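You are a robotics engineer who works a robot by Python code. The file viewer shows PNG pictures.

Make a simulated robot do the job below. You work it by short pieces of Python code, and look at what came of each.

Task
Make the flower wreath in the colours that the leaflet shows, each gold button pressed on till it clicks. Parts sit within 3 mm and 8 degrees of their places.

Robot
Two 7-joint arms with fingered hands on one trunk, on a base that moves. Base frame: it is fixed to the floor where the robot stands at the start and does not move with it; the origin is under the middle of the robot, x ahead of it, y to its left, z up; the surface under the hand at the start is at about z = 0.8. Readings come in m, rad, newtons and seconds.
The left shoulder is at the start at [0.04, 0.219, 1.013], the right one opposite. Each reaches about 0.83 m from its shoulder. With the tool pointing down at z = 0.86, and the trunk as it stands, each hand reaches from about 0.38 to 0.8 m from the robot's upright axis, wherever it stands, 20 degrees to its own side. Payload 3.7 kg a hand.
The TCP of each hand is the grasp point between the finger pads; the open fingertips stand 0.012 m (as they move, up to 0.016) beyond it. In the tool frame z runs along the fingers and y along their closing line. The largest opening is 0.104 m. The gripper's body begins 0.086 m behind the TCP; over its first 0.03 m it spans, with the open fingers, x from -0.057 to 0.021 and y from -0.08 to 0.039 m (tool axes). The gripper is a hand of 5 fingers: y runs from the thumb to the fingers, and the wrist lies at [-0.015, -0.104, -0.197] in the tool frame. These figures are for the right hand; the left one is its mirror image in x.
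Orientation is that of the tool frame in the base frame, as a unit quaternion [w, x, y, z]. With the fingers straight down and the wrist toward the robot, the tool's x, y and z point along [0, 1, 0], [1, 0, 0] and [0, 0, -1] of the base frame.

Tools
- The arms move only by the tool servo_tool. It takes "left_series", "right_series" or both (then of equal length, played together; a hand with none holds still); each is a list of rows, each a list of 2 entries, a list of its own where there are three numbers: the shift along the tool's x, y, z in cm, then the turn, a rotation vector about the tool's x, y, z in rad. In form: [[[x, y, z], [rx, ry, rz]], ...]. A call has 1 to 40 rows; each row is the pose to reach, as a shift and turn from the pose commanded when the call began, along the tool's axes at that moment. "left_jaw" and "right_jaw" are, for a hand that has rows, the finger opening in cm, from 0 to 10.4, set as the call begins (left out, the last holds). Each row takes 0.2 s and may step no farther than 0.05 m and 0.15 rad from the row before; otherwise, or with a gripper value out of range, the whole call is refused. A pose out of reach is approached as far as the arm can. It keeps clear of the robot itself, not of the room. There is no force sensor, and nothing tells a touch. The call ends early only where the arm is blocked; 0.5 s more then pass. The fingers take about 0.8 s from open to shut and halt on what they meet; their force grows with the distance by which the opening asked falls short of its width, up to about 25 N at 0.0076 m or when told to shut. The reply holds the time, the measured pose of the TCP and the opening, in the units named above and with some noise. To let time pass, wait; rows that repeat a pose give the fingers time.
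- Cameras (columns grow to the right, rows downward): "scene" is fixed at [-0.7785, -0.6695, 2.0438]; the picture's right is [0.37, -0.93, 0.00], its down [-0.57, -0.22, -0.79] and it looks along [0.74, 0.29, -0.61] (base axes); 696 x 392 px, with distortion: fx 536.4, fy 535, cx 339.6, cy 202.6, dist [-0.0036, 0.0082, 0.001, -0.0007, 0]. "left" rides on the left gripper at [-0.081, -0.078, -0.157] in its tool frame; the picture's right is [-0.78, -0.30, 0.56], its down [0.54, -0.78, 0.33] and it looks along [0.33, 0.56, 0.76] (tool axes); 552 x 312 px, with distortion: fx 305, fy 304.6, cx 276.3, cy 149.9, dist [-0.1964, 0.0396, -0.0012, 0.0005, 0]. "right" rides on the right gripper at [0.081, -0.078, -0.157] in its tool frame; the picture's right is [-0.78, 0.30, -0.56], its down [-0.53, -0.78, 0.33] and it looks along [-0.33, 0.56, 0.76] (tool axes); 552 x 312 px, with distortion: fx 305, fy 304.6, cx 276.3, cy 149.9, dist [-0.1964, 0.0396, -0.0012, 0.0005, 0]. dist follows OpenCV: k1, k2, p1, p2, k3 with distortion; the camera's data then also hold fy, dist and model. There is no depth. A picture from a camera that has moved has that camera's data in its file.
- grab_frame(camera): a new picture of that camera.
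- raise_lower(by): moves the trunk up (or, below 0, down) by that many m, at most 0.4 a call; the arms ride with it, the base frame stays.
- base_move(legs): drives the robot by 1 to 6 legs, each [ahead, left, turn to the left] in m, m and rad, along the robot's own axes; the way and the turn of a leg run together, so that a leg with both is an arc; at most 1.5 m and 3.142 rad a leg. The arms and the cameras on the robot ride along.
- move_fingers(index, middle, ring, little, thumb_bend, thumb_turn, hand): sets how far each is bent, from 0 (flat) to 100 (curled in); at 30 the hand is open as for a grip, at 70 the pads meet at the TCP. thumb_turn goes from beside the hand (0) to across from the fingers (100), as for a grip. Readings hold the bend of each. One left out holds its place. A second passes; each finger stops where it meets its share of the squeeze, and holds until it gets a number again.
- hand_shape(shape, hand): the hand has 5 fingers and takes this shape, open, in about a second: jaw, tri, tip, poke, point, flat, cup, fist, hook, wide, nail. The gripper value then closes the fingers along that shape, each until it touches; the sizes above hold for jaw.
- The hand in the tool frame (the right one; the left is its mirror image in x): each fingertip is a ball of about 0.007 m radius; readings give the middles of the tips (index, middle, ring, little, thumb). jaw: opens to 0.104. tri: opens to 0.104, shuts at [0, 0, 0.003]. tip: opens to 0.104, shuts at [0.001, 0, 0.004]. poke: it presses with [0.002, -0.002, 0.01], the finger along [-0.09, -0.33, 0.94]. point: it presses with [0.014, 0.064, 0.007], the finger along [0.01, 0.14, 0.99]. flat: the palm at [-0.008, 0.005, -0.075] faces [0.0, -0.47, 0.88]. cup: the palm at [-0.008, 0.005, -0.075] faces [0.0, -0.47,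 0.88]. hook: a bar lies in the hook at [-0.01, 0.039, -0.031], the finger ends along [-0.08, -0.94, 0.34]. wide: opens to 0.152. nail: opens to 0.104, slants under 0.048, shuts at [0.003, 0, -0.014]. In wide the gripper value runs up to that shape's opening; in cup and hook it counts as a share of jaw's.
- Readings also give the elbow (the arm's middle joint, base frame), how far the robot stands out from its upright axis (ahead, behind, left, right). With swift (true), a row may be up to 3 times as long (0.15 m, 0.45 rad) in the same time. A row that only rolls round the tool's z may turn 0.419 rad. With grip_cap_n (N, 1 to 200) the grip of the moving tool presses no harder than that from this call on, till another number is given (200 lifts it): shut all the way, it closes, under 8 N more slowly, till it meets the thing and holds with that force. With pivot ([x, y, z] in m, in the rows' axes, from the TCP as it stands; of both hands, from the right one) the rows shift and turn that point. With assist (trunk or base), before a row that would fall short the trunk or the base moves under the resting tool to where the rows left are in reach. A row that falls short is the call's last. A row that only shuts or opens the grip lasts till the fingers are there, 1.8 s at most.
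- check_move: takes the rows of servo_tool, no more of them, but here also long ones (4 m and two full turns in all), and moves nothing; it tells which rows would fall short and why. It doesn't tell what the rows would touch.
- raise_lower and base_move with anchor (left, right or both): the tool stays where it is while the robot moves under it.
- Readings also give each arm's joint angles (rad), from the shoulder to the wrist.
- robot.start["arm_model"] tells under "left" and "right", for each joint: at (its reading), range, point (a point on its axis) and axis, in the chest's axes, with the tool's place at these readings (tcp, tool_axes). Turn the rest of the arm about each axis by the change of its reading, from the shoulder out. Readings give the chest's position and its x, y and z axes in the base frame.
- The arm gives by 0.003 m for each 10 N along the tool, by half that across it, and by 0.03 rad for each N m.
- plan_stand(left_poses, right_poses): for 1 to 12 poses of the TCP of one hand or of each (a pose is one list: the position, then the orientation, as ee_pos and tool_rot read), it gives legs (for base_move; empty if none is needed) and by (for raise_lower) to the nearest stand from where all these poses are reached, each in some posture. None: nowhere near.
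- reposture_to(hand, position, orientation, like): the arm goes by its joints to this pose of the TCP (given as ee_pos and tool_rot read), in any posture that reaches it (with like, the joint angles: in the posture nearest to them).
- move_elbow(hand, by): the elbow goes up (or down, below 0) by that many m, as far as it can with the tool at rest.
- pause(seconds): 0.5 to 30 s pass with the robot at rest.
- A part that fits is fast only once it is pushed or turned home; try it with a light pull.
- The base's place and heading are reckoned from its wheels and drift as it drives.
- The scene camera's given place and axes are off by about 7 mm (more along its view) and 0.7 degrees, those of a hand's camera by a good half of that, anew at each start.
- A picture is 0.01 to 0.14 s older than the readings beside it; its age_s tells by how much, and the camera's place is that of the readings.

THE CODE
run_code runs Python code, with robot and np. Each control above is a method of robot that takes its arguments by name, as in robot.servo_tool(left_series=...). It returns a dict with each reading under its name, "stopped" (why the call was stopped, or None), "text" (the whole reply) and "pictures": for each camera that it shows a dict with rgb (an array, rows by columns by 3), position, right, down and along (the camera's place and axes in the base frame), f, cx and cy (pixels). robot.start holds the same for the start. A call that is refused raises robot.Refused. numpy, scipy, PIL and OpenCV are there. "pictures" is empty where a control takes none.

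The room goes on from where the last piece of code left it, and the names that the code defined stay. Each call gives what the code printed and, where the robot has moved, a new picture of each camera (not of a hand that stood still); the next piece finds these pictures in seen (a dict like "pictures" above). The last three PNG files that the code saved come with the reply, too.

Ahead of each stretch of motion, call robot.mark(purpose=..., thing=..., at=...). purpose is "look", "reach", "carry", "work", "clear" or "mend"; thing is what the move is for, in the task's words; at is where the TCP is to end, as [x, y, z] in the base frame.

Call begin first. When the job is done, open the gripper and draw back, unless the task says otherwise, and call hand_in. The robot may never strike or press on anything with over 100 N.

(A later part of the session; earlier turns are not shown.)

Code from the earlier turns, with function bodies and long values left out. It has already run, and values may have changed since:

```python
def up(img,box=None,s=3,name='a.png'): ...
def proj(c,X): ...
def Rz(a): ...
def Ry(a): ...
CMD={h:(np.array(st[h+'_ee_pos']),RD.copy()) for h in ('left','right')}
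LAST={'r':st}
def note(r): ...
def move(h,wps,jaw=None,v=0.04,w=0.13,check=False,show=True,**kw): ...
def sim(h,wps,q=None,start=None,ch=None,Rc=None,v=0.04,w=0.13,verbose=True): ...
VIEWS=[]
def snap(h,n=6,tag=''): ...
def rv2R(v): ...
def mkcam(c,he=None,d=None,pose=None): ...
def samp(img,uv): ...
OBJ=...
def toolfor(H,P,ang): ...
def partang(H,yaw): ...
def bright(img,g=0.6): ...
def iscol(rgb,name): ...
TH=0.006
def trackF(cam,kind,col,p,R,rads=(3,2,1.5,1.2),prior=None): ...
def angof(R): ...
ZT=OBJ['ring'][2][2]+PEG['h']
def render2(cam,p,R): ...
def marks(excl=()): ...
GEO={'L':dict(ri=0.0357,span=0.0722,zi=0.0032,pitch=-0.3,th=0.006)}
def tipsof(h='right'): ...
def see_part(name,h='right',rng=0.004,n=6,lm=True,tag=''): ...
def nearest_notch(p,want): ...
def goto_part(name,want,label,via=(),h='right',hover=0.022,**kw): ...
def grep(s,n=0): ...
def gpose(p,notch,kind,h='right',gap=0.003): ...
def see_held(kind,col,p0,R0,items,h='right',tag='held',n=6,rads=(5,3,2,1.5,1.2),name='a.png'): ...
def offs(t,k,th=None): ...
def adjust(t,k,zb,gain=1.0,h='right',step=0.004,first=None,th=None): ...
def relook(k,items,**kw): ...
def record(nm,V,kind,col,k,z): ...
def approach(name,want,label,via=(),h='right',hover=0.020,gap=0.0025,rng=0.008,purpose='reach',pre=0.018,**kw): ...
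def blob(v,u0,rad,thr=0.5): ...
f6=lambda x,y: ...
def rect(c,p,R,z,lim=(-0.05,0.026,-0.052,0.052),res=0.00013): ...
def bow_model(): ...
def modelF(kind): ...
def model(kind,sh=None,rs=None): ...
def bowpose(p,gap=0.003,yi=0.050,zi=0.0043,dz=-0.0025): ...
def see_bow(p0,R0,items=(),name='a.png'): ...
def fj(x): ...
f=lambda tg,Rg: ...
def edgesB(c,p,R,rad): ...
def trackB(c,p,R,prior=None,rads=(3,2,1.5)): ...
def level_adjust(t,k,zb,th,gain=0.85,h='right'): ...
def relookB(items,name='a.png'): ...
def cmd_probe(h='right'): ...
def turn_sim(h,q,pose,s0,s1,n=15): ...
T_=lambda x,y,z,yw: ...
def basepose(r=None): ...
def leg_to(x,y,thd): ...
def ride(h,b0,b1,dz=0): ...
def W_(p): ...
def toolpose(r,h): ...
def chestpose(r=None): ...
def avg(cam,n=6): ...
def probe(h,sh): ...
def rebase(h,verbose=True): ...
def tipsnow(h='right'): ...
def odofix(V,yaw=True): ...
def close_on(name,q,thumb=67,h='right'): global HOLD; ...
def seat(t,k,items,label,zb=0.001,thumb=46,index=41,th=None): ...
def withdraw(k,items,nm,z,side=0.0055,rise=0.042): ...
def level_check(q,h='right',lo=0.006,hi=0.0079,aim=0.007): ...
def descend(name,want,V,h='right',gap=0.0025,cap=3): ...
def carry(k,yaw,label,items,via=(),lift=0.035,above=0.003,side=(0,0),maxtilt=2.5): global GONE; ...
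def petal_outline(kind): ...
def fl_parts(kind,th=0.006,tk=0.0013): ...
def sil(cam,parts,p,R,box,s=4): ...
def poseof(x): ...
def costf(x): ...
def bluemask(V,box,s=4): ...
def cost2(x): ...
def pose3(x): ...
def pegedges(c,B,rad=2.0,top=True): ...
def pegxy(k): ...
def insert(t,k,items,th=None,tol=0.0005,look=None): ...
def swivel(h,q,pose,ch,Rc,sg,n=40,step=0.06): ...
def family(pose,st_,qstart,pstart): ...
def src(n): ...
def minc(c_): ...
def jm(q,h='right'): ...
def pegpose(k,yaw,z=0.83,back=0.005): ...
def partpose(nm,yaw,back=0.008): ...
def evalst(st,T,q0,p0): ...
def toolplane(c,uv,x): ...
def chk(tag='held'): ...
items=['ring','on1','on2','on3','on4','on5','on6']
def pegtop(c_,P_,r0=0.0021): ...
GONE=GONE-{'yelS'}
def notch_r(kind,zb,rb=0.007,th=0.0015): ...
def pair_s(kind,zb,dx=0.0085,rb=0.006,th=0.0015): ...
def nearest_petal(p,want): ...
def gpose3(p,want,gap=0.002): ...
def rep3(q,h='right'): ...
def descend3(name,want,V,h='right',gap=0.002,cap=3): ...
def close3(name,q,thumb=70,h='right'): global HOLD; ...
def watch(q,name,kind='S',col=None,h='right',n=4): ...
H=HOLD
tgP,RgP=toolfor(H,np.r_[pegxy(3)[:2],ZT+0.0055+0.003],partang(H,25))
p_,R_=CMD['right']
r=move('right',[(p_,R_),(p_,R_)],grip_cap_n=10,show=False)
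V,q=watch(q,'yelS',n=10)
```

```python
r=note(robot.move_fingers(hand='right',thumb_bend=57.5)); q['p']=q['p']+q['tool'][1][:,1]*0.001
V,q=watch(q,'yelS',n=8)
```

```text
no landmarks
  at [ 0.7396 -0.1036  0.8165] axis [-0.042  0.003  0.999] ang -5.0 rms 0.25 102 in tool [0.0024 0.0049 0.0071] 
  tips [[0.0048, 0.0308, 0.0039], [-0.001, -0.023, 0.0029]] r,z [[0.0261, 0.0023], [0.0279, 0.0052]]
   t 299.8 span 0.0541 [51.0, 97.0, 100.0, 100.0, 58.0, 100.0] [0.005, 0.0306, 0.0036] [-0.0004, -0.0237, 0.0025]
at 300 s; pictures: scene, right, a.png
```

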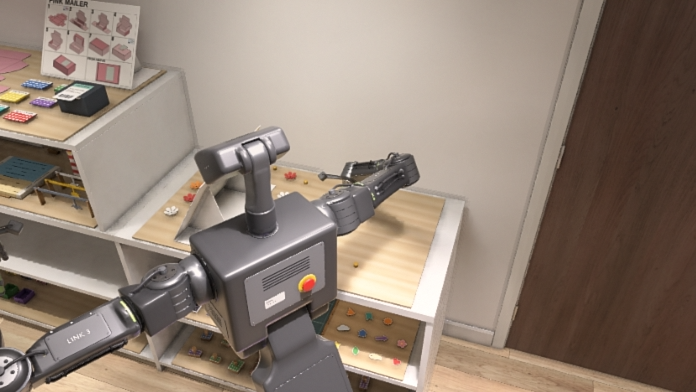

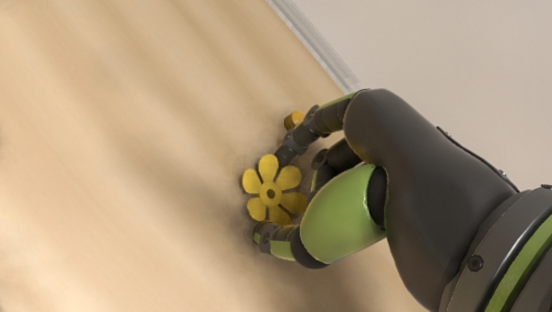

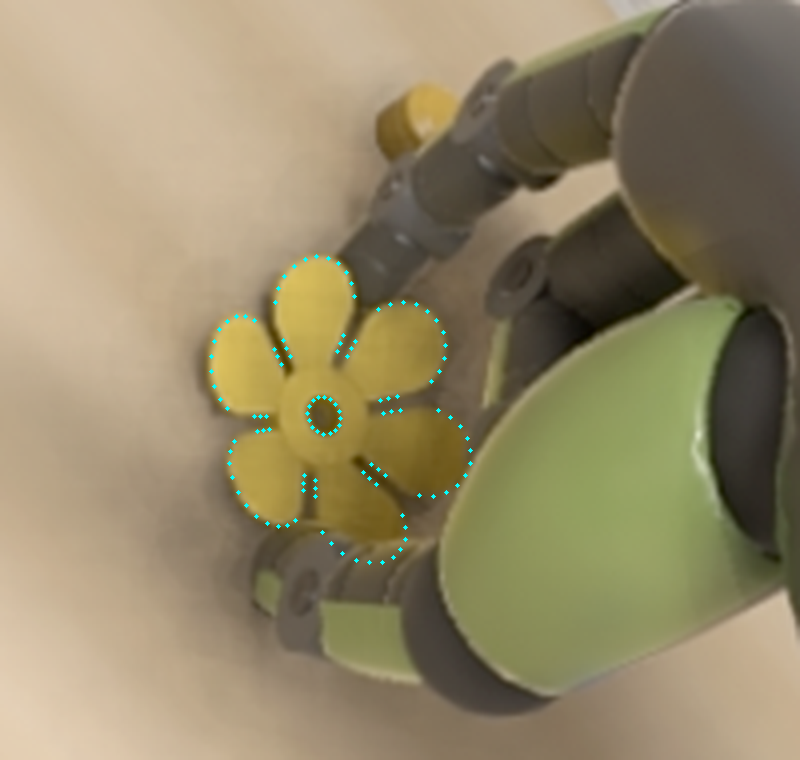

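```python
HOLD=dict(pt=q['pt'],Rt=q['Rt'],kind='S',col='yellow',h='right',name='yelS',th=0.0055); H=HOLD
robot.mark(purpose='carry',thing='small yellow flower',at=tgP.tolist())
p_,R_=CMD['right']
r=move('right',[(p_+[0,0,0.001],R_),(p_+[0,0,0.003],R_),(p_+[-0.001,0,0.006],R_)],show=False)
V,q=chk(); print(r['time_s'],r['right_fingertips'])
```

```text
no landmarks
  at [ 0.7363 -0.1039  0.8221] axis [-0.017  0.004  1.   ] ang -4.5 rms 0.29 104 in tool [0.0029 0.0027 0.0076] 
  tips [[0.0069, 0.0294, 0.0039], [0.0004, -0.0257, 0.0029]] r,z [[0.0271, 0.0034], [0.0284, 0.0051]]
  tilt change 1.4 [ 0.5 -2.2  0.5] [53.0, 99.0, 100.0, 100.0, 55.0, 100.0]
300.9 [[0.0051, 0.029, 0.0042], [-0.0102, -0.0089, -0.0556], [-0.0248, -0.0101, -0.062], [-0.0363, -0.0087, -0.0673], [0.0003, -0.0264, 0.0028]]
at 301 s; pictures: scene, right, a.png
```

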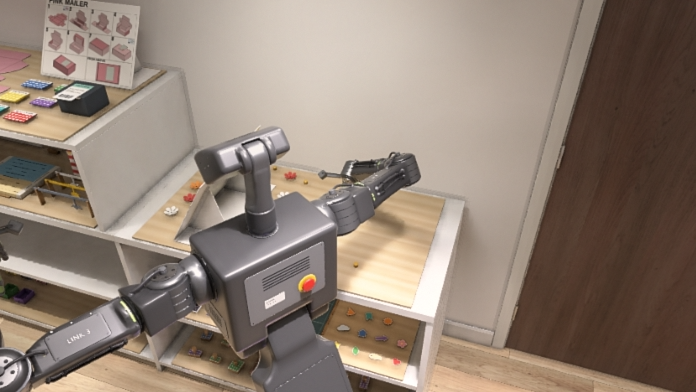

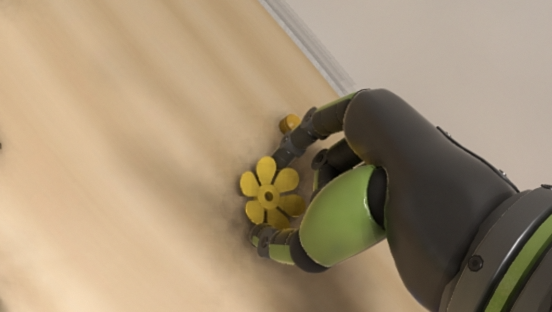

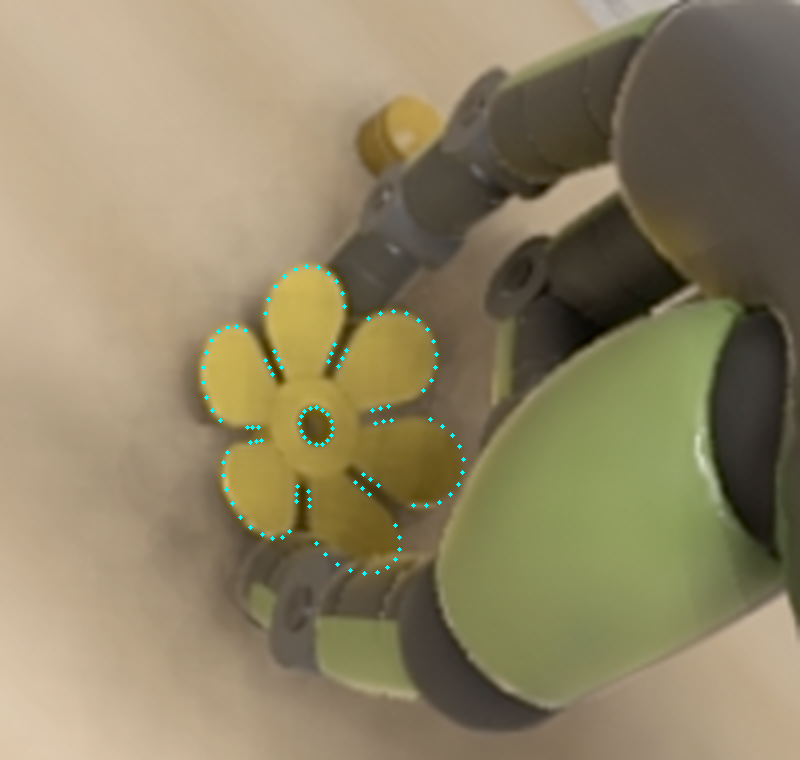

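```python
H.update(pt=q['pt'],Rt=q['Rt']); p_,R_=CMD['right']
r=move('right',[(p_+[-0.005,0.002,0.002],R_),(p_+[-0.05,0.012,0.008],R_,0.02),(p_+[-0.06,0.015,0.010],R_)],show=False)
V,q=chk(); print(r['time_s'],r['right_fingertips'])
```

```text
no landmarks
  at [ 0.6856 -0.0907  0.814 ] axis [-0.007  0.008  1.   ] ang -1.9 rms 0.27 116 in tool [-0.0023  0.0113  0.0257] 
  tips [[0.0058, 0.028, 0.0039], [-0.0, -0.0259, 0.0029]] r,z [[0.0185, 0.0218], [0.0371, 0.0229]]
  tilt change 0.7 [-5.2  8.6 18. ] [53.0, 100.0, 100.0, 100.0, 56.0, 100.0]
302.4 [[0.0055, 0.0277, 0.004], [-0.0105, -0.0067, -0.0576], [-0.0248, -0.0101, -0.062], [-0.0363, -0.0087, -0.0673], [0.0003, -0.0264, 0.0028]]
at 302 s; pictures: scene, right, a.png
```

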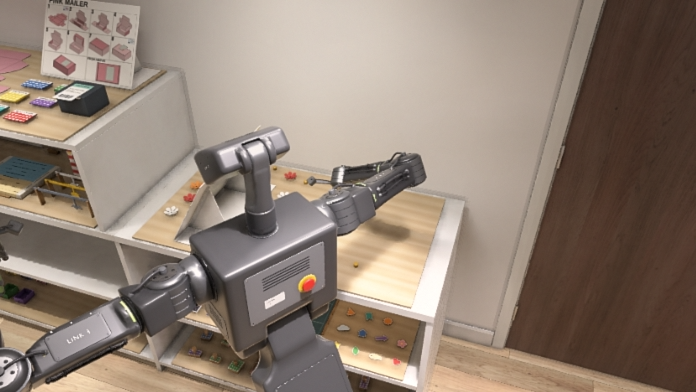

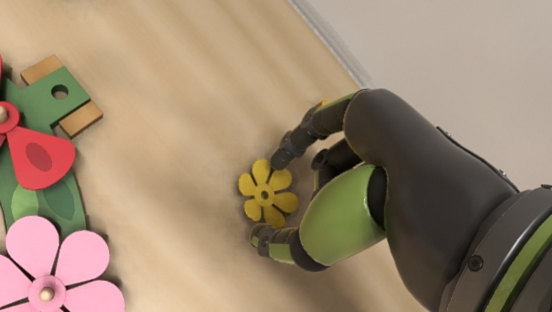

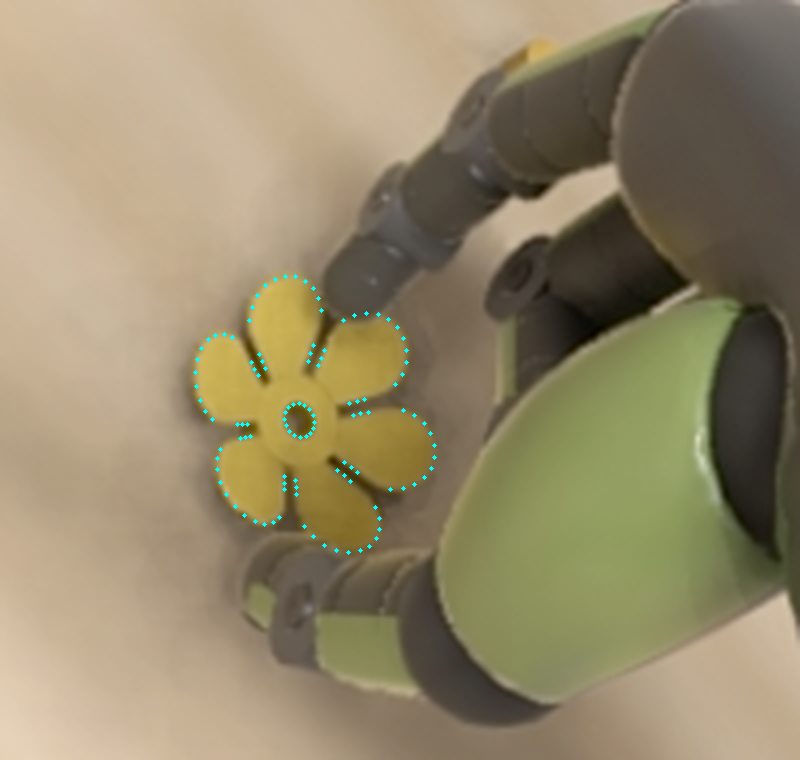

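```python
OBJ['yelS'][2]=np.r_[q['p'][:2],0.8144,np.radians(-1.9)]; V,q=see_part('yelS')
GEO['S'].update(win=(0.0075,0.0092,0.0083),ri=0.0268)
pS=OBJ['yelS'][2]; tg,Rg=gpose(pS,nearest_notch(pS,27),'S',gap=0.0015)
robot.mark(purpose='mend',thing='small yellow flower',at=tg.tolist())
r=move('right',[(tg+[0,0,0.016],Rg,0.008)],show=False); print(r['time_s'],r['right_bend'],r['right_fingertips'][0],r['right_fingertips'][4])
r=note(robot.move_fingers(hand='right',thumb_bend=49)); print(r['time_s'],r['right_bend'],r['right_fingertips'][0],r['right_fingertips'][4])
V,q=see_part('yelS')
V,q=descend('yelS',27,V,gap=0.0015); print(CMD['right'][0],toolpose(LAST['r'],'right')[0],LAST['r']['right_bend'])
```

```text
yelS [ 0.6849 -0.0906  0.8144] -1.9 rms 0.26 116 d [-0.4 -0.  -0.1 -0.2 -0.4 -1.3] tips [(0.0186, 44.4, 0.0213), (0.0371, 17.4, 0.0224)]
303.1 [53.0, 100.0, 100.0, 100.0, 56.0, 100.0] [0.0061, 0.0288, 0.0043] [-0.0002, -0.0255, 0.0029]
304.0 [53.0, 100.0, 100.0, 100.0, 51.0, 100.0] [0.0061, 0.0288, 0.0043] [0.0001, -0.035, 0.003]
   yelS [ 0.6848 -0.0907  0.8144] -2.2 rms 0.22 117 d [-0.7  0.  -0.4 -0.1 -0.4  0.2] tips [(0.0283, 31.0, 0.0198), (0.0358, 25.7, 0.0212)]
  tips [[0.0064, 0.0289, 0.0039], [-0.0101, -0.0071, -0.0571], [0.0001, -0.0343, 0.0029]]
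  free fit [-0.4  0.2  0.7]
  at [ 0.6848 -0.0909  0.8144] axis [-0.011  0.004  1.   ] ang -2.4 rms 0.22 114 in tool [ 0.0011 -0.0002  0.0094] 
  tips [[0.0064, 0.0292, 0.0039], [0.0001, -0.0349, 0.0029]] r,z [[0.0299, 0.0053], [0.0347, 0.0069]]
  hub depth in the tool 0.0094
  at [ 0.6849 -0.0908  0.8141] axis [-0.011  0.     1.   ] ang -2.2 rms 0.27 114 in tool [0.0018 0.0006 0.0079] 
  tips [[0.0064, 0.0292, 0.0039], [0.0001, -0.0349, 0.0029]] r,z [[0.029, 0.0038], [0.0355, 0.0055]]
  hub depth in the tool 0.0079
[ 0.68524155 -0.09319335  0.82231709] [ 0.68493764 -0.09243439  0.8217    ] [53.0, 100.0, 100.0, 100.0, 51.0, 100.0]
at 306 s; pictures: scene, right, a.png
```

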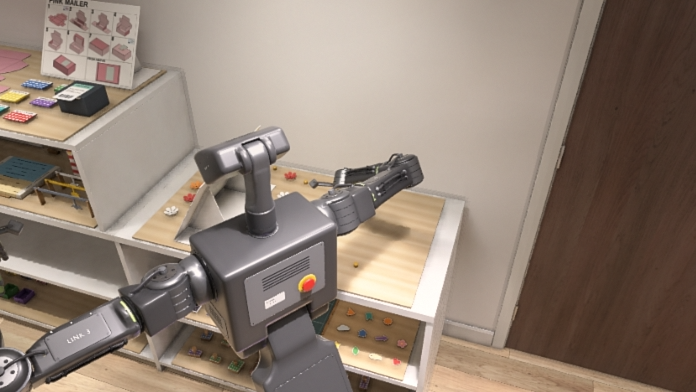

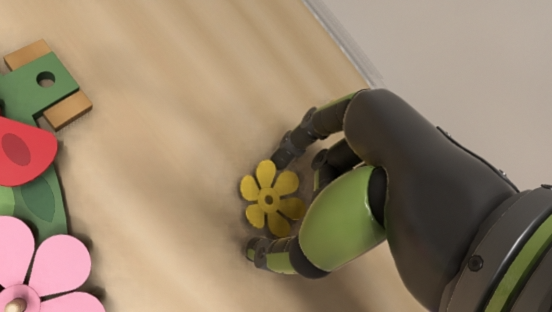

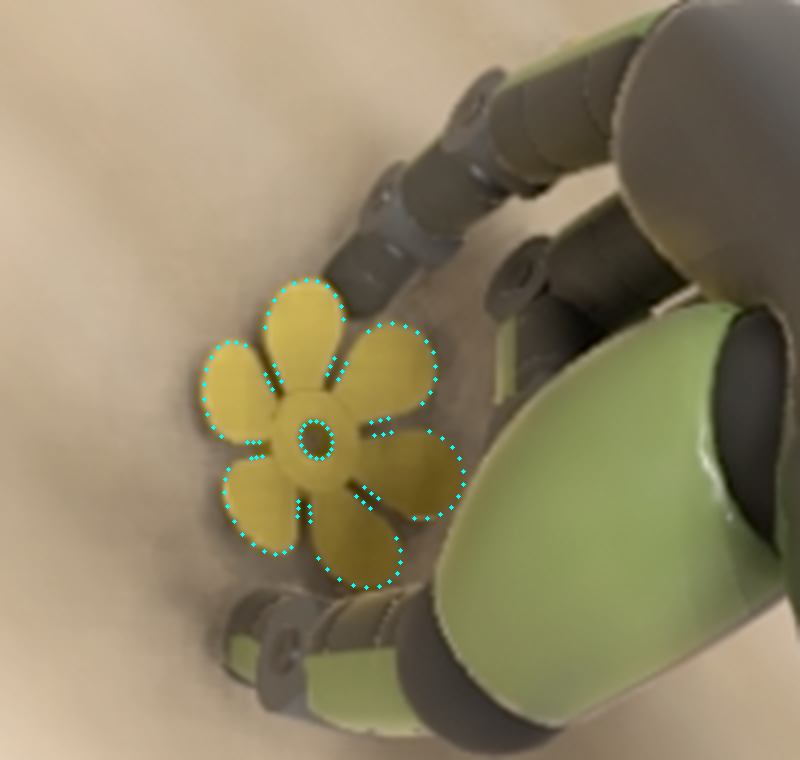

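```python
r=note(robot.move_fingers(hand='right',thumb_bend=65)); q['p']=q['p']+q['tool'][1][:,1]*0.003
V,q=watch(q,'yelS',n=8)
```

```text
no landmarks
  at [ 0.6883 -0.0883  0.8158] axis [ 0.002 -0.003  1.   ] ang -1.8 rms 0.25 104 in tool [0.0028 0.0042 0.0066] 
  tips [[0.0061, 0.0301, 0.0039], [-0.0009, -0.0235, 0.0029]] r,z [[0.0261, 0.0027], [0.028, 0.0038]]
   t 307.0 span 0.0541 [52.0, 100.0, 100.0, 100.0, 59.0, 100.0] [0.0062, 0.0308, 0.0041] [-0.0009, -0.0236, 0.0026]
at 307 s; pictures: scene, right, a.png
```

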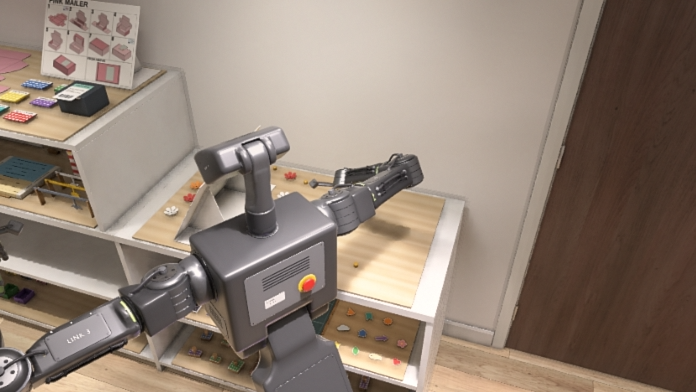

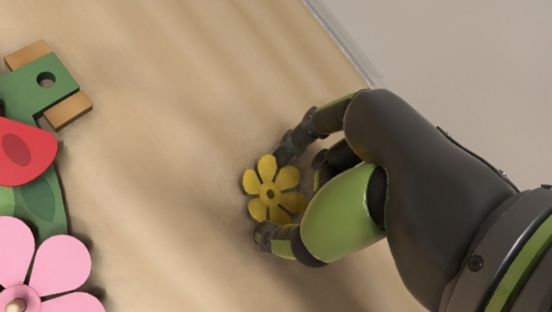

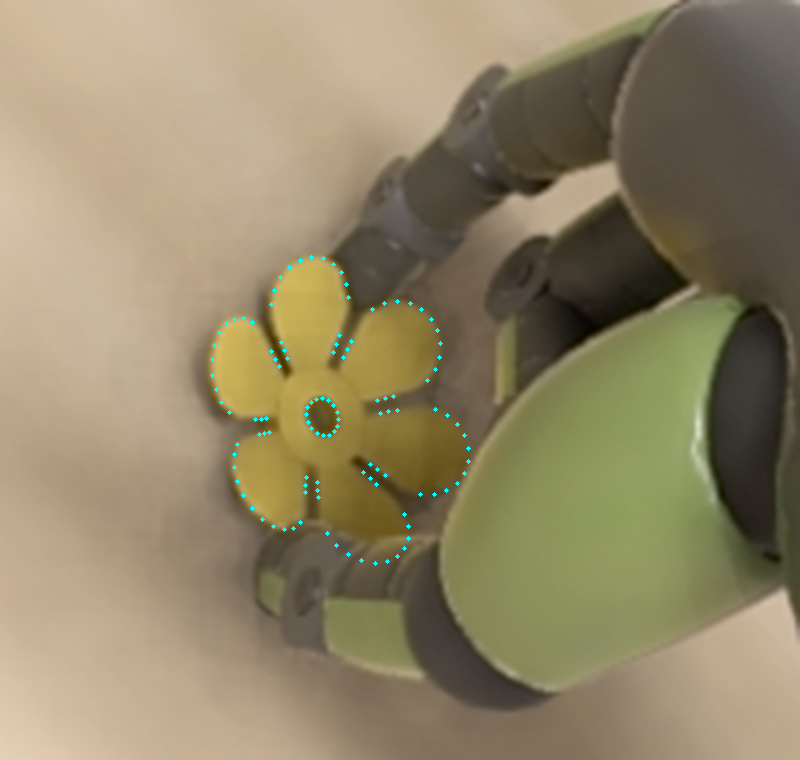

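```python
HOLD=dict(pt=q['pt'],Rt=q['Rt'],kind='S',col='yellow',h='right',name='yelS',th=0.0055); H=HOLD
robot.mark(purpose='carry',thing='small yellow flower',at=tgP.tolist())
p_,R_=CMD['right']
r=move('right',[(p_+[0,0,0.001],R_),(p_+[0,0,0.003],R_),(p_+[-0.001,0,0.006],R_)],show=False)
V,q=chk(); print(r['time_s'],r['right_fingertips'])
```

```text
no landmarks
  at [ 0.6891 -0.089   0.8214] axis [-0.023 -0.008  1.   ] ang -2.1 rms 0.25 100 in tool [0.0021 0.0058 0.0074] 
  tips [[0.0067, 0.0314, 0.0039], [-0.0015, -0.0217, 0.0039]] r,z [[0.0261, 0.0029], [0.0276, 0.0042]]
  tilt change 1.4 [-0.7  1.5  0.8] [51.0, 100.0, 100.0, 100.0, 61.0, 100.0]
307.9 [[0.0061, 0.0315, 0.0036], [-0.0105, -0.0067, -0.0576], [-0.0248, -0.0101, -0.062], [-0.0363, -0.0087, -0.0673], [-0.0021, -0.0219, 0.004]]
at 308 s; pictures: scene, right, a.png
```

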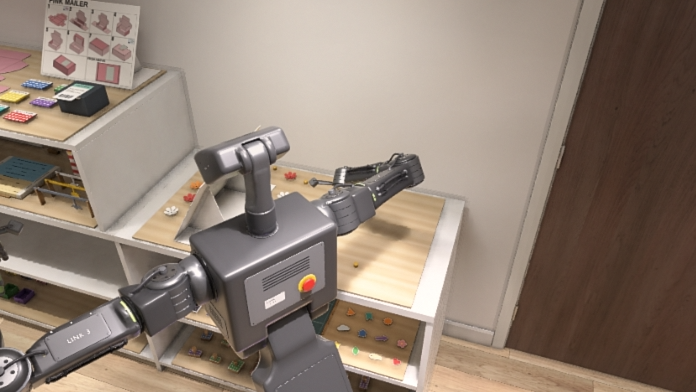

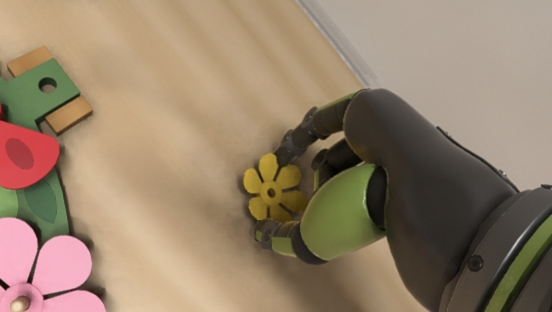

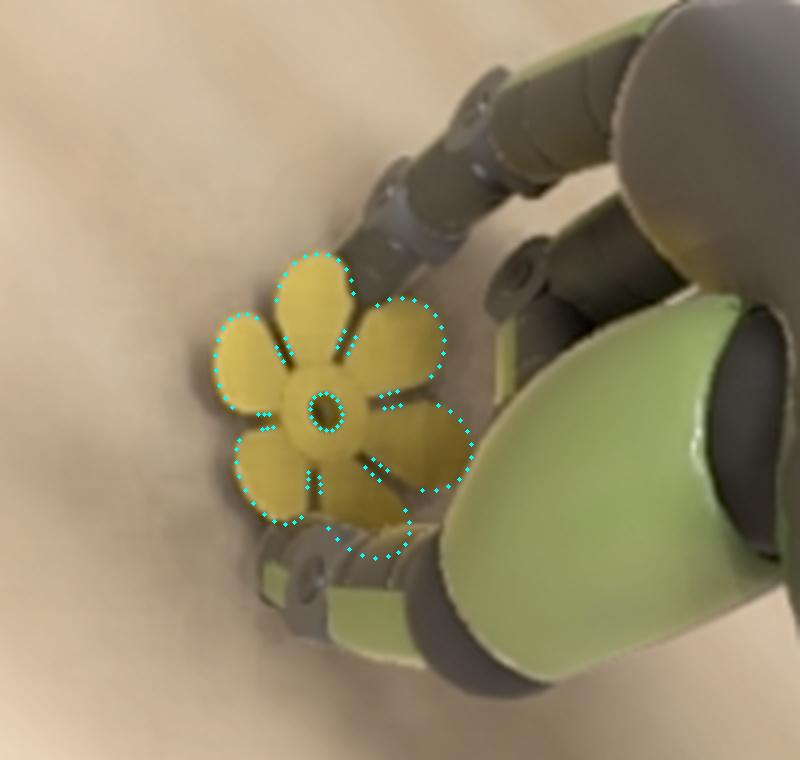

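```python
H.update(pt=q['pt'],Rt=q['Rt']); p_,R_=CMD['right']
r=move('right',[(p_+[-0.006,0.002,0.008],R_),(p_+[-0.03,0.012,0.032],R_,0.018)],show=False)
V,q=chk(); print(r['time_s'],r['right_fingertips'])
```

```text
no landmarks
  at [ 0.6595 -0.0778  0.8539] axis [-0.028 -0.001  1.   ] ang -2.2 rms 0.37 107 in tool [0.0018 0.0061 0.0078] 
  tips [[0.0067, 0.0314, 0.0039], [-0.0015, -0.0217, 0.0039]] r,z [[0.0258, 0.0033], [0.0279, 0.0047]]
  tilt change 0.5 [-0.3  0.4  0.5] [51.0, 100.0, 100.0, 100.0, 61.0, 100.0]
309.1 [[0.0061, 0.0315, 0.0036], [-0.0105, -0.0067, -0.0576], [-0.0248, -0.0101, -0.062], [-0.0363, -0.0087, -0.0673], [-0.0021, -0.0219, 0.004]]
at 309 s; pictures: scene, right, a.png
```

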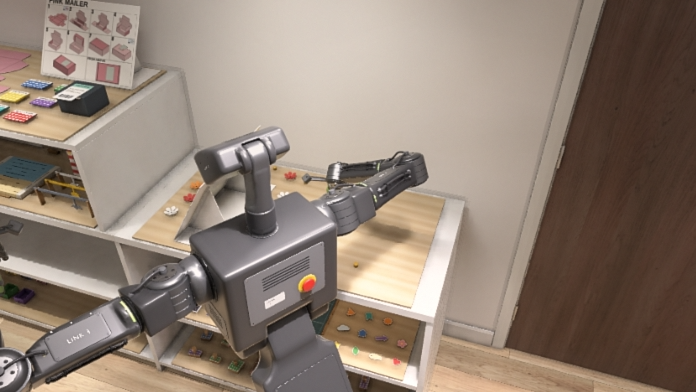

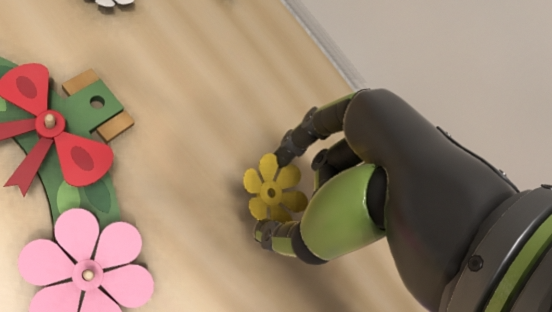

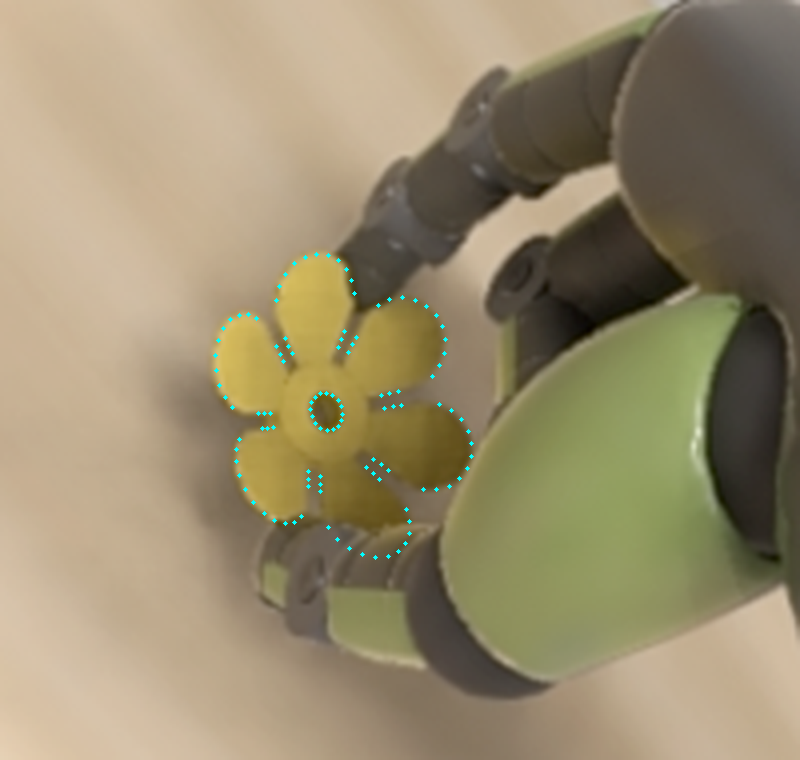

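```python
def over(k,yaw,items,via=(),above=0.003,label=None):
    H=HOLD; h=H['h']; th=H.get('th',TH); ang=partang(H,yaw); tg,Rg=toolfor(H,np.r_[pegxy(k)[:2],ZT+th+above],ang); p_,R_=CMD[h]
    d=(tg-(via[-1][0] if via else p_))*[1,1,0]; d/=np.linalg.norm(d)
    W=list(via)+[(tg-d*0.02+[0,0,0.016],Rg,0.045),(tg+[0,0,0.008],Rg,0.02),(tg,Rg,0.008)]
    qq,e,w=sim(h,W+[(tg-[0,0,0.02],Rg)])
    if e>0.002 or w['leaf']<0.012 or w['box']<0.012: print('NOT MOVED'); return None,None
    if label: robot.mark(purpose='carry',thing=label,at=tg.tolist())
    r=move(h,W); V,t=relook(k,items)
    if t is not None: H.update(pt=t['pt'],Rt=t['Rt']); print('  offs',(offs(t,k,th)*1000).round(2))
    return V,t
GONE=GONE|{'yelS'}; H.update(pt=(q['pt']+H['pt'])/2,Rt=q['Rt'])
V,t=over(3,25,items)
```

```text
right err 0.0 {'leaf': 0.114, 'wall': 0.237, 'box': 0.496, 'body': 0.149, 'table': 0.12, 'cam': 0.059} q [ 1.09  0.74 -1.63  1.98  0.5  -1.58  1.94] elbow [ 0.474 -0.201  1.101]
t 311.9 stopped None base [-0.0184, -0.2053, 1.011] chest [-0.0189, -0.203, 1.22]
  right [0.37601097 0.07915815 0.8566    ] err mm [-1.1  1.6  2. ] rot err [ 0.005 -0.001  0.   ] w 0.0336 elbow [0.4783, -0.2034, 1.1215] q [1.154, 0.754, -1.658, 2.026, 0.539, -1.599, 1.963]
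  landmarks [('ring', 46), ('on1', 49), ('on2', 110), ('on3', 96), ('on4', 75), ('on5', 29)] rms 0.22 d [ 0.2 -0.3  0.2  1.  -1.6  1.7]
lost
at 312 s; pictures: scene, right, a.png
```

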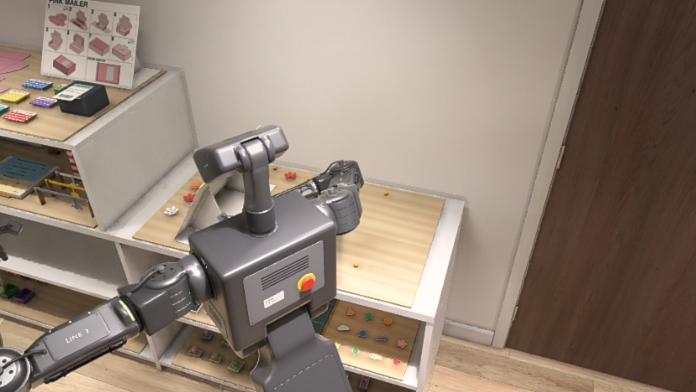

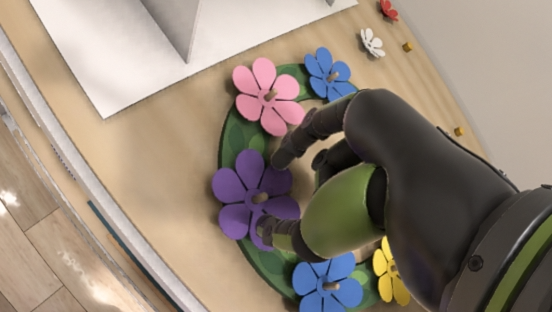

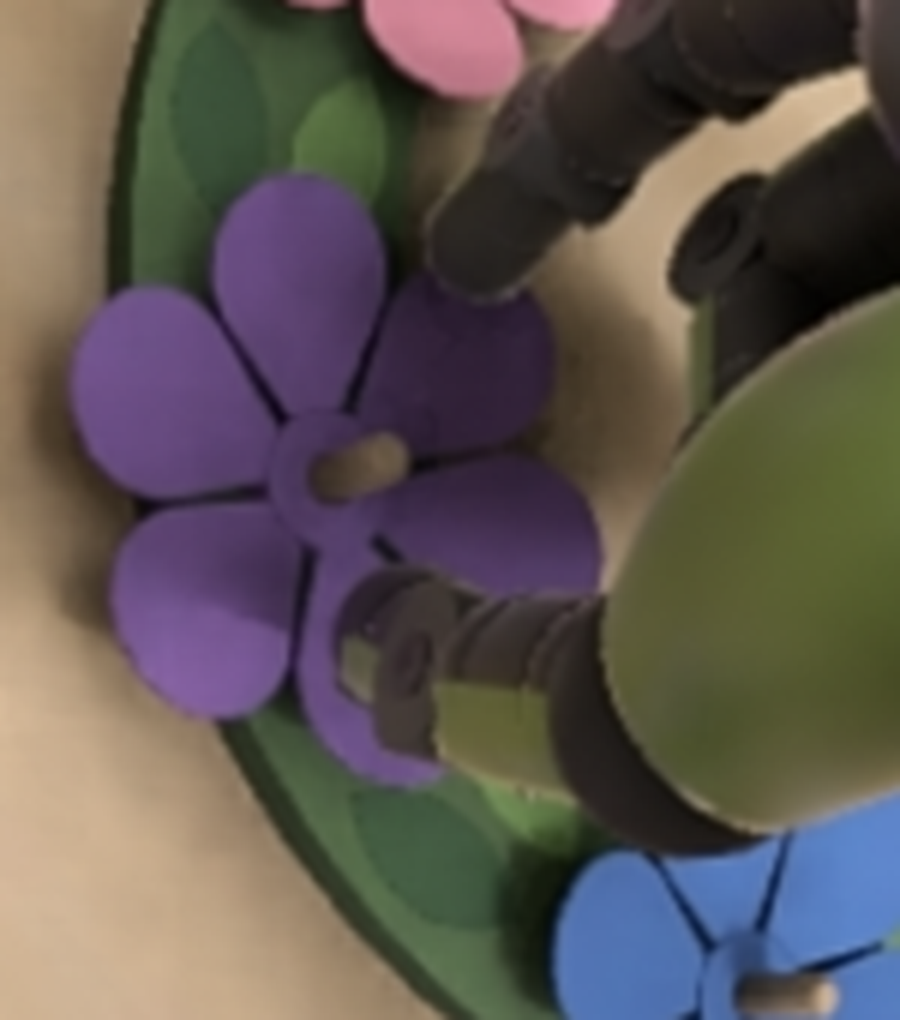

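```python
GONE=GONE|{'yelS'}
rowsx=[]
for V_ in VIEWS[12:]:
    if V_['h']!='right' or not V_['tag'].startswith(('grip','held','peg','near')): continue
    r_=V_['r']; tp=np.array(r_['right_fingertips'])[[0,4]]; sp=np.linalg.norm(tp[0]-tp[1]); kind='L' if r_['time_s']<273 else 'S'
    if (kind=='L' and not 0.058<sp<0.076) or (kind=='S' and not 0.045<sp<0.058): continue
    c_=mkcam(V_); pt,Rt=c_['tool']; mid=tp.mean(0); mid[2]=0.006; a=np.degrees(np.arctan2(*(Rt@(tp[0]-tp[1]))[1::-1]))
    u=proj(c_,pt+Rt@(mid+[0.014 if kind=='L' else 0.007,0.006 if kind=='L' else 0.002,-0.002])); px=samp(c_['rgb'],u[None])[0]
    cols=[cn for cn in ('purple','blue','pink','yellow') if iscol(px[None,None],cn)[0,0]]
    bst=None
    for cn in cols:
        for tl in (0,6,-6):
            R0=Rt@np.diag([1,-1,-1.]); R0=rv2R(np.cross([0,0,1.],R0[:,2]))@Rz(a)@Ry(tl)@Rz(30)
            q_=trackF(c_,kind,cn,pt+Rt@mid,R0,rads=(6,4,3,2,1.5,1.2))
            if q_ is not None and (bst is None or q_['ok'].sum()/(0.3+q_['rms'])>bst[0]): bst=(q_['ok'].sum()/(0.3+q_['rms']),q_,cn)
    if bst is None or bst[1]['ok'].sum()<65: continue
    q_=bst[1]; T=(tp@Rt.T+pt-q_['p'])@q_['R']; ax=Rt.T@q_['R'][:,2]
    print('%3d %-12s t%6.1f %-6s bend %2d/%2d y %4.1f/%5.1f z %3.1f/%3.1f | idx r%4.1f h%5.1f | th r%4.1f h%5.1f | pitch %5.1f roll %5.1f rms %.2f'%(V_['id'],V_['tag'][:12],r_['time_s'],bst[2],r_['right_bend'][0],r_['right_bend'][4],tp[0,1]*1e3,tp[1,1]*1e3,tp[0,2]*1e3,tp[1,2]*1e3,np.hypot(*T[0,:2])*1e3,T[0,2]*1e3,np.hypot(*T[1,:2])*1e3,T[1,2]*1e3,np.degrees(ax[1]),np.degrees(ax[0]),q_['rms']))
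```

```text
4 | th r37.3 h  5.1 | pitch  -0.3 roll  -0.1 rms 0.30
 48 peg3         t  68.4 purple bend 31/50 y 57.1/-15.3 z 2.8/2.4 | idx r35.5 h  4.4 | th r37.0 h  4.1 | pitch   0.5 roll   0.1 rms 0.35
 71 held         t  95.7 blue   bend 41/48 y 43.9/-28.7 z 3.7/2.8 | idx r36.1 h  4.3 | th r36.8 h  4.4 | pitch   0.6 roll  -0.1 rms 0.26
 75 held         t 101.2 blue   bend 40/50 y 46.3/-25.2 z 3.9/3.1 | idx r35.1 h  3.8 | th r36.8 h  4.2 | pitch   0.4 roll  -0.2 rms 0.29
 76 held         t 103.1 blue   bend 39/60 y 47.6/-22.4 z 3.4/3.9 | idx r34.5 h  4.0 | th r35.8 h  4.3 | pitch  -0.7 roll   0.2 rms 0.31
 77 peg4         t 106.0 blue   bend 39/60 y 47.6/-22.4 z 3.4/3.9 | idx r34.4 h  4.1 | th r35.9 h  4.5 | pitch  -0.8 roll   0.5 rms 0.32
 78 peg4         t 106.6 blue   bend 39/60 y 47.6/-22.4 z 3.4/3.9 | idx r34.1 h  4.5 | th r36.2 h  5.1 | pitch  -0.9 roll   0.5 rms 0.32
 79 peg4         t 107.5 blue   bend 39/60 y 47.6/-22.4 z 3.4/3.9 | idx r34.3 h  4.4 | th r36.0 h  4.6 | pitch  -0.6 roll   0.4 rms 0.31
 80 peg4         t 108.7 blue   bend 39/60 y 47.8/-22.4 z 4.2/3.9 | idx r34.5 h  2.6 | th r36.0 h  4.0 | pitch  -0.6 roll  -3.1 rms 0.31
 85 grip pinkB   t 116.5 pink   bend 40/48 y 45.9/-26.7 z 3.4/3.0 | idx r35.4 h  5.0 | th r37.7 h  5.5 | pitch  -0.1 roll   0.5 rms 0.28
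 90 grip pinkB   t 122.5 pink   bend 41/50 y 44.9/-25.8 z 3.2/2.8 | idx r34.8 h  2.9 | th r36.2 h  3.0 | pitch   0.1 roll   1.1 rms 0.27
 91 held         t 123.7 pink   bend 40/52 y 47.7/-24.0 z 2.9/2.8 | idx r35.0 h  3.3 | th r37.0 h  4.8 | pitch  -1.2 roll   1.4 rms 0.39
 92 peg2         t 127.6 pink   bend 40/52 y 47.7/-24.0 z 2.9/2.8 | idx r34.6 h  3.0 | th r37.4 h  5.6 | pitch  -2.2 roll   2.2 rms 0.32
 93 peg2         t 128.1 pink   bend 40/52 y 47.7/-24.0 z 2.9/2.8 | idx r34.8 h  2.9 | th r37.2 h  5.2 | pitch  -2.0 roll   2.1 rms 0.30
 94 peg2         t 128.8 pink   bend 40/52 y 47.7/-24.0 z 2.9/2.8 | idx r34.7 h  2.9 | th r37.3 h  5.5 | pitch  -2.2 roll   2.0 rms 0.33
 95 peg2         t 129.3 pink   bend 40/52 y 47.7/-24.0 z 2.9/2.8 | idx r34.8 h  2.8 | th r37.2 h  5.2 | pitch  -2.2 roll   4.4 rms 0.24
 96 peg2         t 130.4 pink   bend 40/52 y 47.7/-22.8 z 2.9/3.2 | idx r34.5 h  2.0 | th r36.3 h  4.9 | pitch  -2.9 roll   3.0 rms 0.26
 97 held         t 131.5 pink   bend 41/49 y 44.5/-28.7 z 3.8/3.0 | idx r32.7 h -0.2 | th r40.3 h  7.6 | pitch  -5.5 roll   1.3 rms 0.30
134 grip pinkA   t 180.4 pink   bend 40/53 y 45.9/-24.8 z 4.1/4.0 | idx r34.3 h  3.6 | th r36.5 h  3.8 | pitch  -0.1 roll   0.3 rms 0.25
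135 held         t 181.6 pink   bend 39/55 y 48.0/-23.1 z 2.5/4.3 | idx r34.6 h  5.6 | th r36.6 h  5.0 | pitch  -1.0 roll   0.8 rms 0.30
136 peg6         t 185.2 pink   bend 39/55 y 48.0/-23.1 z 2.5/4.3 | idx r34.9 h  5.8 | th r36.3 h  3.7 | pitch   0.2 roll   1.0 rms 0.29
137 peg6         t 185.9 pink   bend 39/55 y 48.0/-23.1 z 2.5/4.3 | idx r34.8 h  5.9 | th r36.4 h  3.8 | pitch   0.3 roll   0.2 rms 0.30
138 peg6         t 186.6 pink   bend 39/55 y 48.0/-23.1 z 2.5/4.3 | idx r35.3 h  6.0 | th r35.9 h  3.5 | pitch   0.7 roll  -1.6 rms 0.26
139 peg6         t 188.1 pink   bend 41/63 y 45.6/-18.7 z 3.0/4.3 | idx r29.9 h  8.1 | th r33.8 h -1.3 | pitch   7.2 roll   0.7 rms 0.24
144 grip blueA   t 195.2 blue   bend 40/48 y 46.1/-26.0 z 2.3/3.0 | idx r35.7 h  5.5 | th r36.7 h  2.5 | pitch   1.9 roll  -0.5 rms 0.30
145 grip blueA   t 196.1 blue   bend 39/59 y 46.8/-23.0 z 3.1/2.7 | idx r34.3 h  5.4 | th r36.0 h  1.1 | pitch   3.8 roll   0.3 rms 0.29
146 held         t 197.1 blue   bend 39/60 y 46.8/-23.1 z 3.1/4.6 | idx r34.2 h  5.4 | th r36.1 h  0.2 | pitch   3.0 roll   0.1 rms 0.32
156 grip blueA   t 215.2 blue   bend 44/49 y 41.2/-29.8 z 4.1/3.0 | idx r34.7 h  1.5 | th r36.7 h  3.5 | pitch  -0.9 roll   1.0 rms 0.28
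157 held         t 216.2 blue   bend 44/54 y 41.4/-28.8 z 4.4/4.1 | idx r34.7 h -0.3 | th r36.0 h  2.8 | pitch  -2.3 roll   0.1 rms 0.30
158 peg1         t 218.5 blue   bend 44/54 y 41.4/-28.8 z 4.4/4.1 | idx r34.4 h -0.2 | th r36.3 h  3.4 | pitch  -2.7 roll   0.4 rms 0.32
159 peg1         t 219.0 blue   bend 44/54 y 41.4/-28.8 z 4.4/4.1 | idx r34.3 h -0.2 | th r36.3 h  3.4 | pitch  -2.7 roll   0.6 rms 0.33
160 peg1         t 219.7 blue   bend 44/54 y 41.4/-28.8 z 4.4/4.1 | idx r34.6 h -1.9 | th r36.1 h  1.6 | pitch  -2.5 roll  -0.8 rms 0.36
161 peg1         t 220.5 blue   bend 45/54 y 39.5/-27.5 z 4.9/3.4 | idx r31.6 h -4.8 | th r35.4 h  3.4 | pitch  -5.9 roll   1.1 rms 0.32
162 peg1         t 221.3 blue   bend 45/54 y 39.5/-27.5 z 4.9/3.4 | idx r31.5 h -4.9 | th r35.5 h  3.7 | pitch  -6.2 roll   0.7 rms 0.32
163 peg1         t 221.8 blue   bend 45/54 y 39.5/-27.5 z 4.9/3.4 | idx r31.4 h -4.9 | th r35.6 h  3.9 | pitch  -6.3 roll   0.7 rms 0.29
164 peg1         t 222.6 blue   bend 45/54 y 39.5/-27.5 z 4.9/3.4 | idx r31.4 h -5.1 | th r35.6 h  3.6 | pitch  -6.0 roll  -0.8 rms 0.27
165 peg1         t 223.9 blue   bend 45/54 y 39.5/-27.5 z 4.9/3.4 | idx r31.0 h -5.1 | th r35.9 h  4.8 | pitch  -7.3 roll   0.7 rms 0.35
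174 grip yelL    t 245.5 yellow bend 43/49 y 41.8/-28.8 z 4.0/3.0 | idx r35.4 h  3.7 | th r35.6 h  4.1 | pitch   0.4 roll   0.7 rms 0.28
183 grip yelL    t 251.9 yellow bend 41/53 y 44.0/-28.1 z 5.4/3.7 | idx r35.6 h  1.4 | th r37.1 h  3.5 | pitch  -0.4 roll   0.6 rms 0.35
184 grip yelL    t 252.8 yellow bend 40/59 y 46.3/-23.9 z 3.7/2.8 | idx r34.3 h  2.7 | th r36.3 h  4.3 | pitch  -0.6 roll   0.1 rms 0.28
185 held         t 254.1 yellow bend 40/59 y 46.3/-23.9 z 3.7/2.8 | idx r34.6 h  2.4 | th r36.0 h  4.1 | pitch  -0.6 roll   0.0 rms 0.38
188 near P5      t 264.1 yellow bend 40/59 y 46.3/-23.9 z 3.7/2.8 | idx r34.2 h  2.4 | th r36.4 h  4.3 | pitch  -0.9 roll   0.6 rms 0.30
189 peg5         t 265.4 yellow bend 40/59 y 46.3/-23.9 z 3.7/2.8 | idx r33.9 h  2.5 | th r36.7 h  5.8 | pitch  -2.1 roll   0.4 rms 0.33
190 peg5         t 265.9 yellow bend 40/59 y 46.3/-23.9 z 3.7/2.8 | idx r33.8 h  2.7 | th r36.8 h  5.9 | pitch  -1.9 roll   0.4 rms 0.28
191 peg5         t 266.3 yellow bend 40/59 y 46.3/-23.9 z 3.7/2.8 | idx r33.9 h  2.5 | th r36.7 h  5.9 | pitch  -2.0 roll   0.3 rms 0.29
192 peg5         t 267.0 yellow bend 40/59 y 46.3/-23.9 z 3.7/2.8 | idx r33.8 h  2.7 | th r36.7 h  5.9 | pitch  -1.9 roll   0.4 rms 0.27
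193 peg5         t 268.2 yellow bend 40/59 y 46.3/-23.9 z 3.7/2.8 | idx r34.1 h  1.8 | th r36.5 h  4.3 | pitch  -1.0 roll  -3.5 rms 0.35
201 grip yelS    t 277.5 yellow bend 47/63 y 38.0/-16.2 z 4.2/1.2 | idx r26.5 h  1.8 | th r28.2 h  3.8 | pitch   1.0 roll   0.6 rms 0.30
212 grip yelS    t 294.7 yellow bend 52/60 y 30.6/-22.7 z 4.9/3.3 | idx r26.3 h  1.6 | th r27.6 h  2.9 | pitch   0.1 roll   1.1 rms 0.30
213 held         t 295.8 yellow bend 52/65 y 30.6/-17.3 z 4.9/3.6 | idx r25.8 h  1.5 | th r22.5 h -3.2 | pitch   6.8 roll   2.2 rms 0.39
214 held         t 295.8 yellow bend 52/65 y 30.6/-17.3 z 4.9/3.6 | idx r25.8 h  1.5 | th r22.5 h -3.4 | pitch   6.9 roll   2.3 rms 0.36
215 held         t 296.3 yellow bend 52/66 y 31.2/-18.2 z 3.9/5.3 | idx r25.1 h  2.8 | th r24.0 h -4.9 | pitch   7.0 roll   2.7 rms 0.34
216 grip yelS    t 297.5 yellow bend 53/65 y 29.4/-25.0 z 4.5/5.8 | idx r27.1 h  4.6 | th r27.3 h  1.4 | pitch   1.9 roll   2.7 rms 0.24
218 grip yelS    t 299.8 yellow bend 51/58 y 30.6/-23.7 z 3.6/2.5 | idx r26.0 h  2.6 | th r28.5 h  5.6 | pitch  -2.2 roll   0.9 rms 0.25
219 held         t 300.9 yellow bend 53/55 y 29.0/-26.4 z 4.2/2.8 | idx r26.5 h  3.1 | th r29.1 h  5.2 | pitch  -0.8 roll   0.6 rms 0.28
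220 held         t 302.4 yellow bend 53/56 y 27.7/-26.4 z 4.0/2.8 | idx r18.2 h 21.7 | th r37.7 h 23.0 | pitch  -0.2 roll   0.6 rms 0.27
225 grip yelS    t 307.0 yellow bend 52/59 y 30.8/-23.6 z 4.1/2.6 | idx r26.7 h  2.6 | th r28.2 h  4.2 | pitch  -0.1 roll  -0.2 rms 0.25
226 held         t 307.9 yellow bend 51/61 y 31.5/-21.9 z 3.6/4.0 | idx r26.1 h  3.1 | th r27.9 h  4.1 | pitch  -1.4 roll  -0.0 rms 0.25
227 held         t 309.1 yellow bend 51/61 y 31.5/-21.9 z 3.6/4.0 | idx r25.8 h  3.6 | th r28.2 h  4.6 | pitch  -1.5 roll   0.4 rms 0.37
at 312 s; pictures: none, as the robot has not moved
```

```python
V=snap('right',10,'search'); up(bright(V['rgb'],0.7),(200,0,552,312),4,'a.png')
c=avg('scene',8); up(c['rgb'],(230,140,470,320),6,'b.png')
```

```text
at 312 s; pictures: a.png, b.png
```

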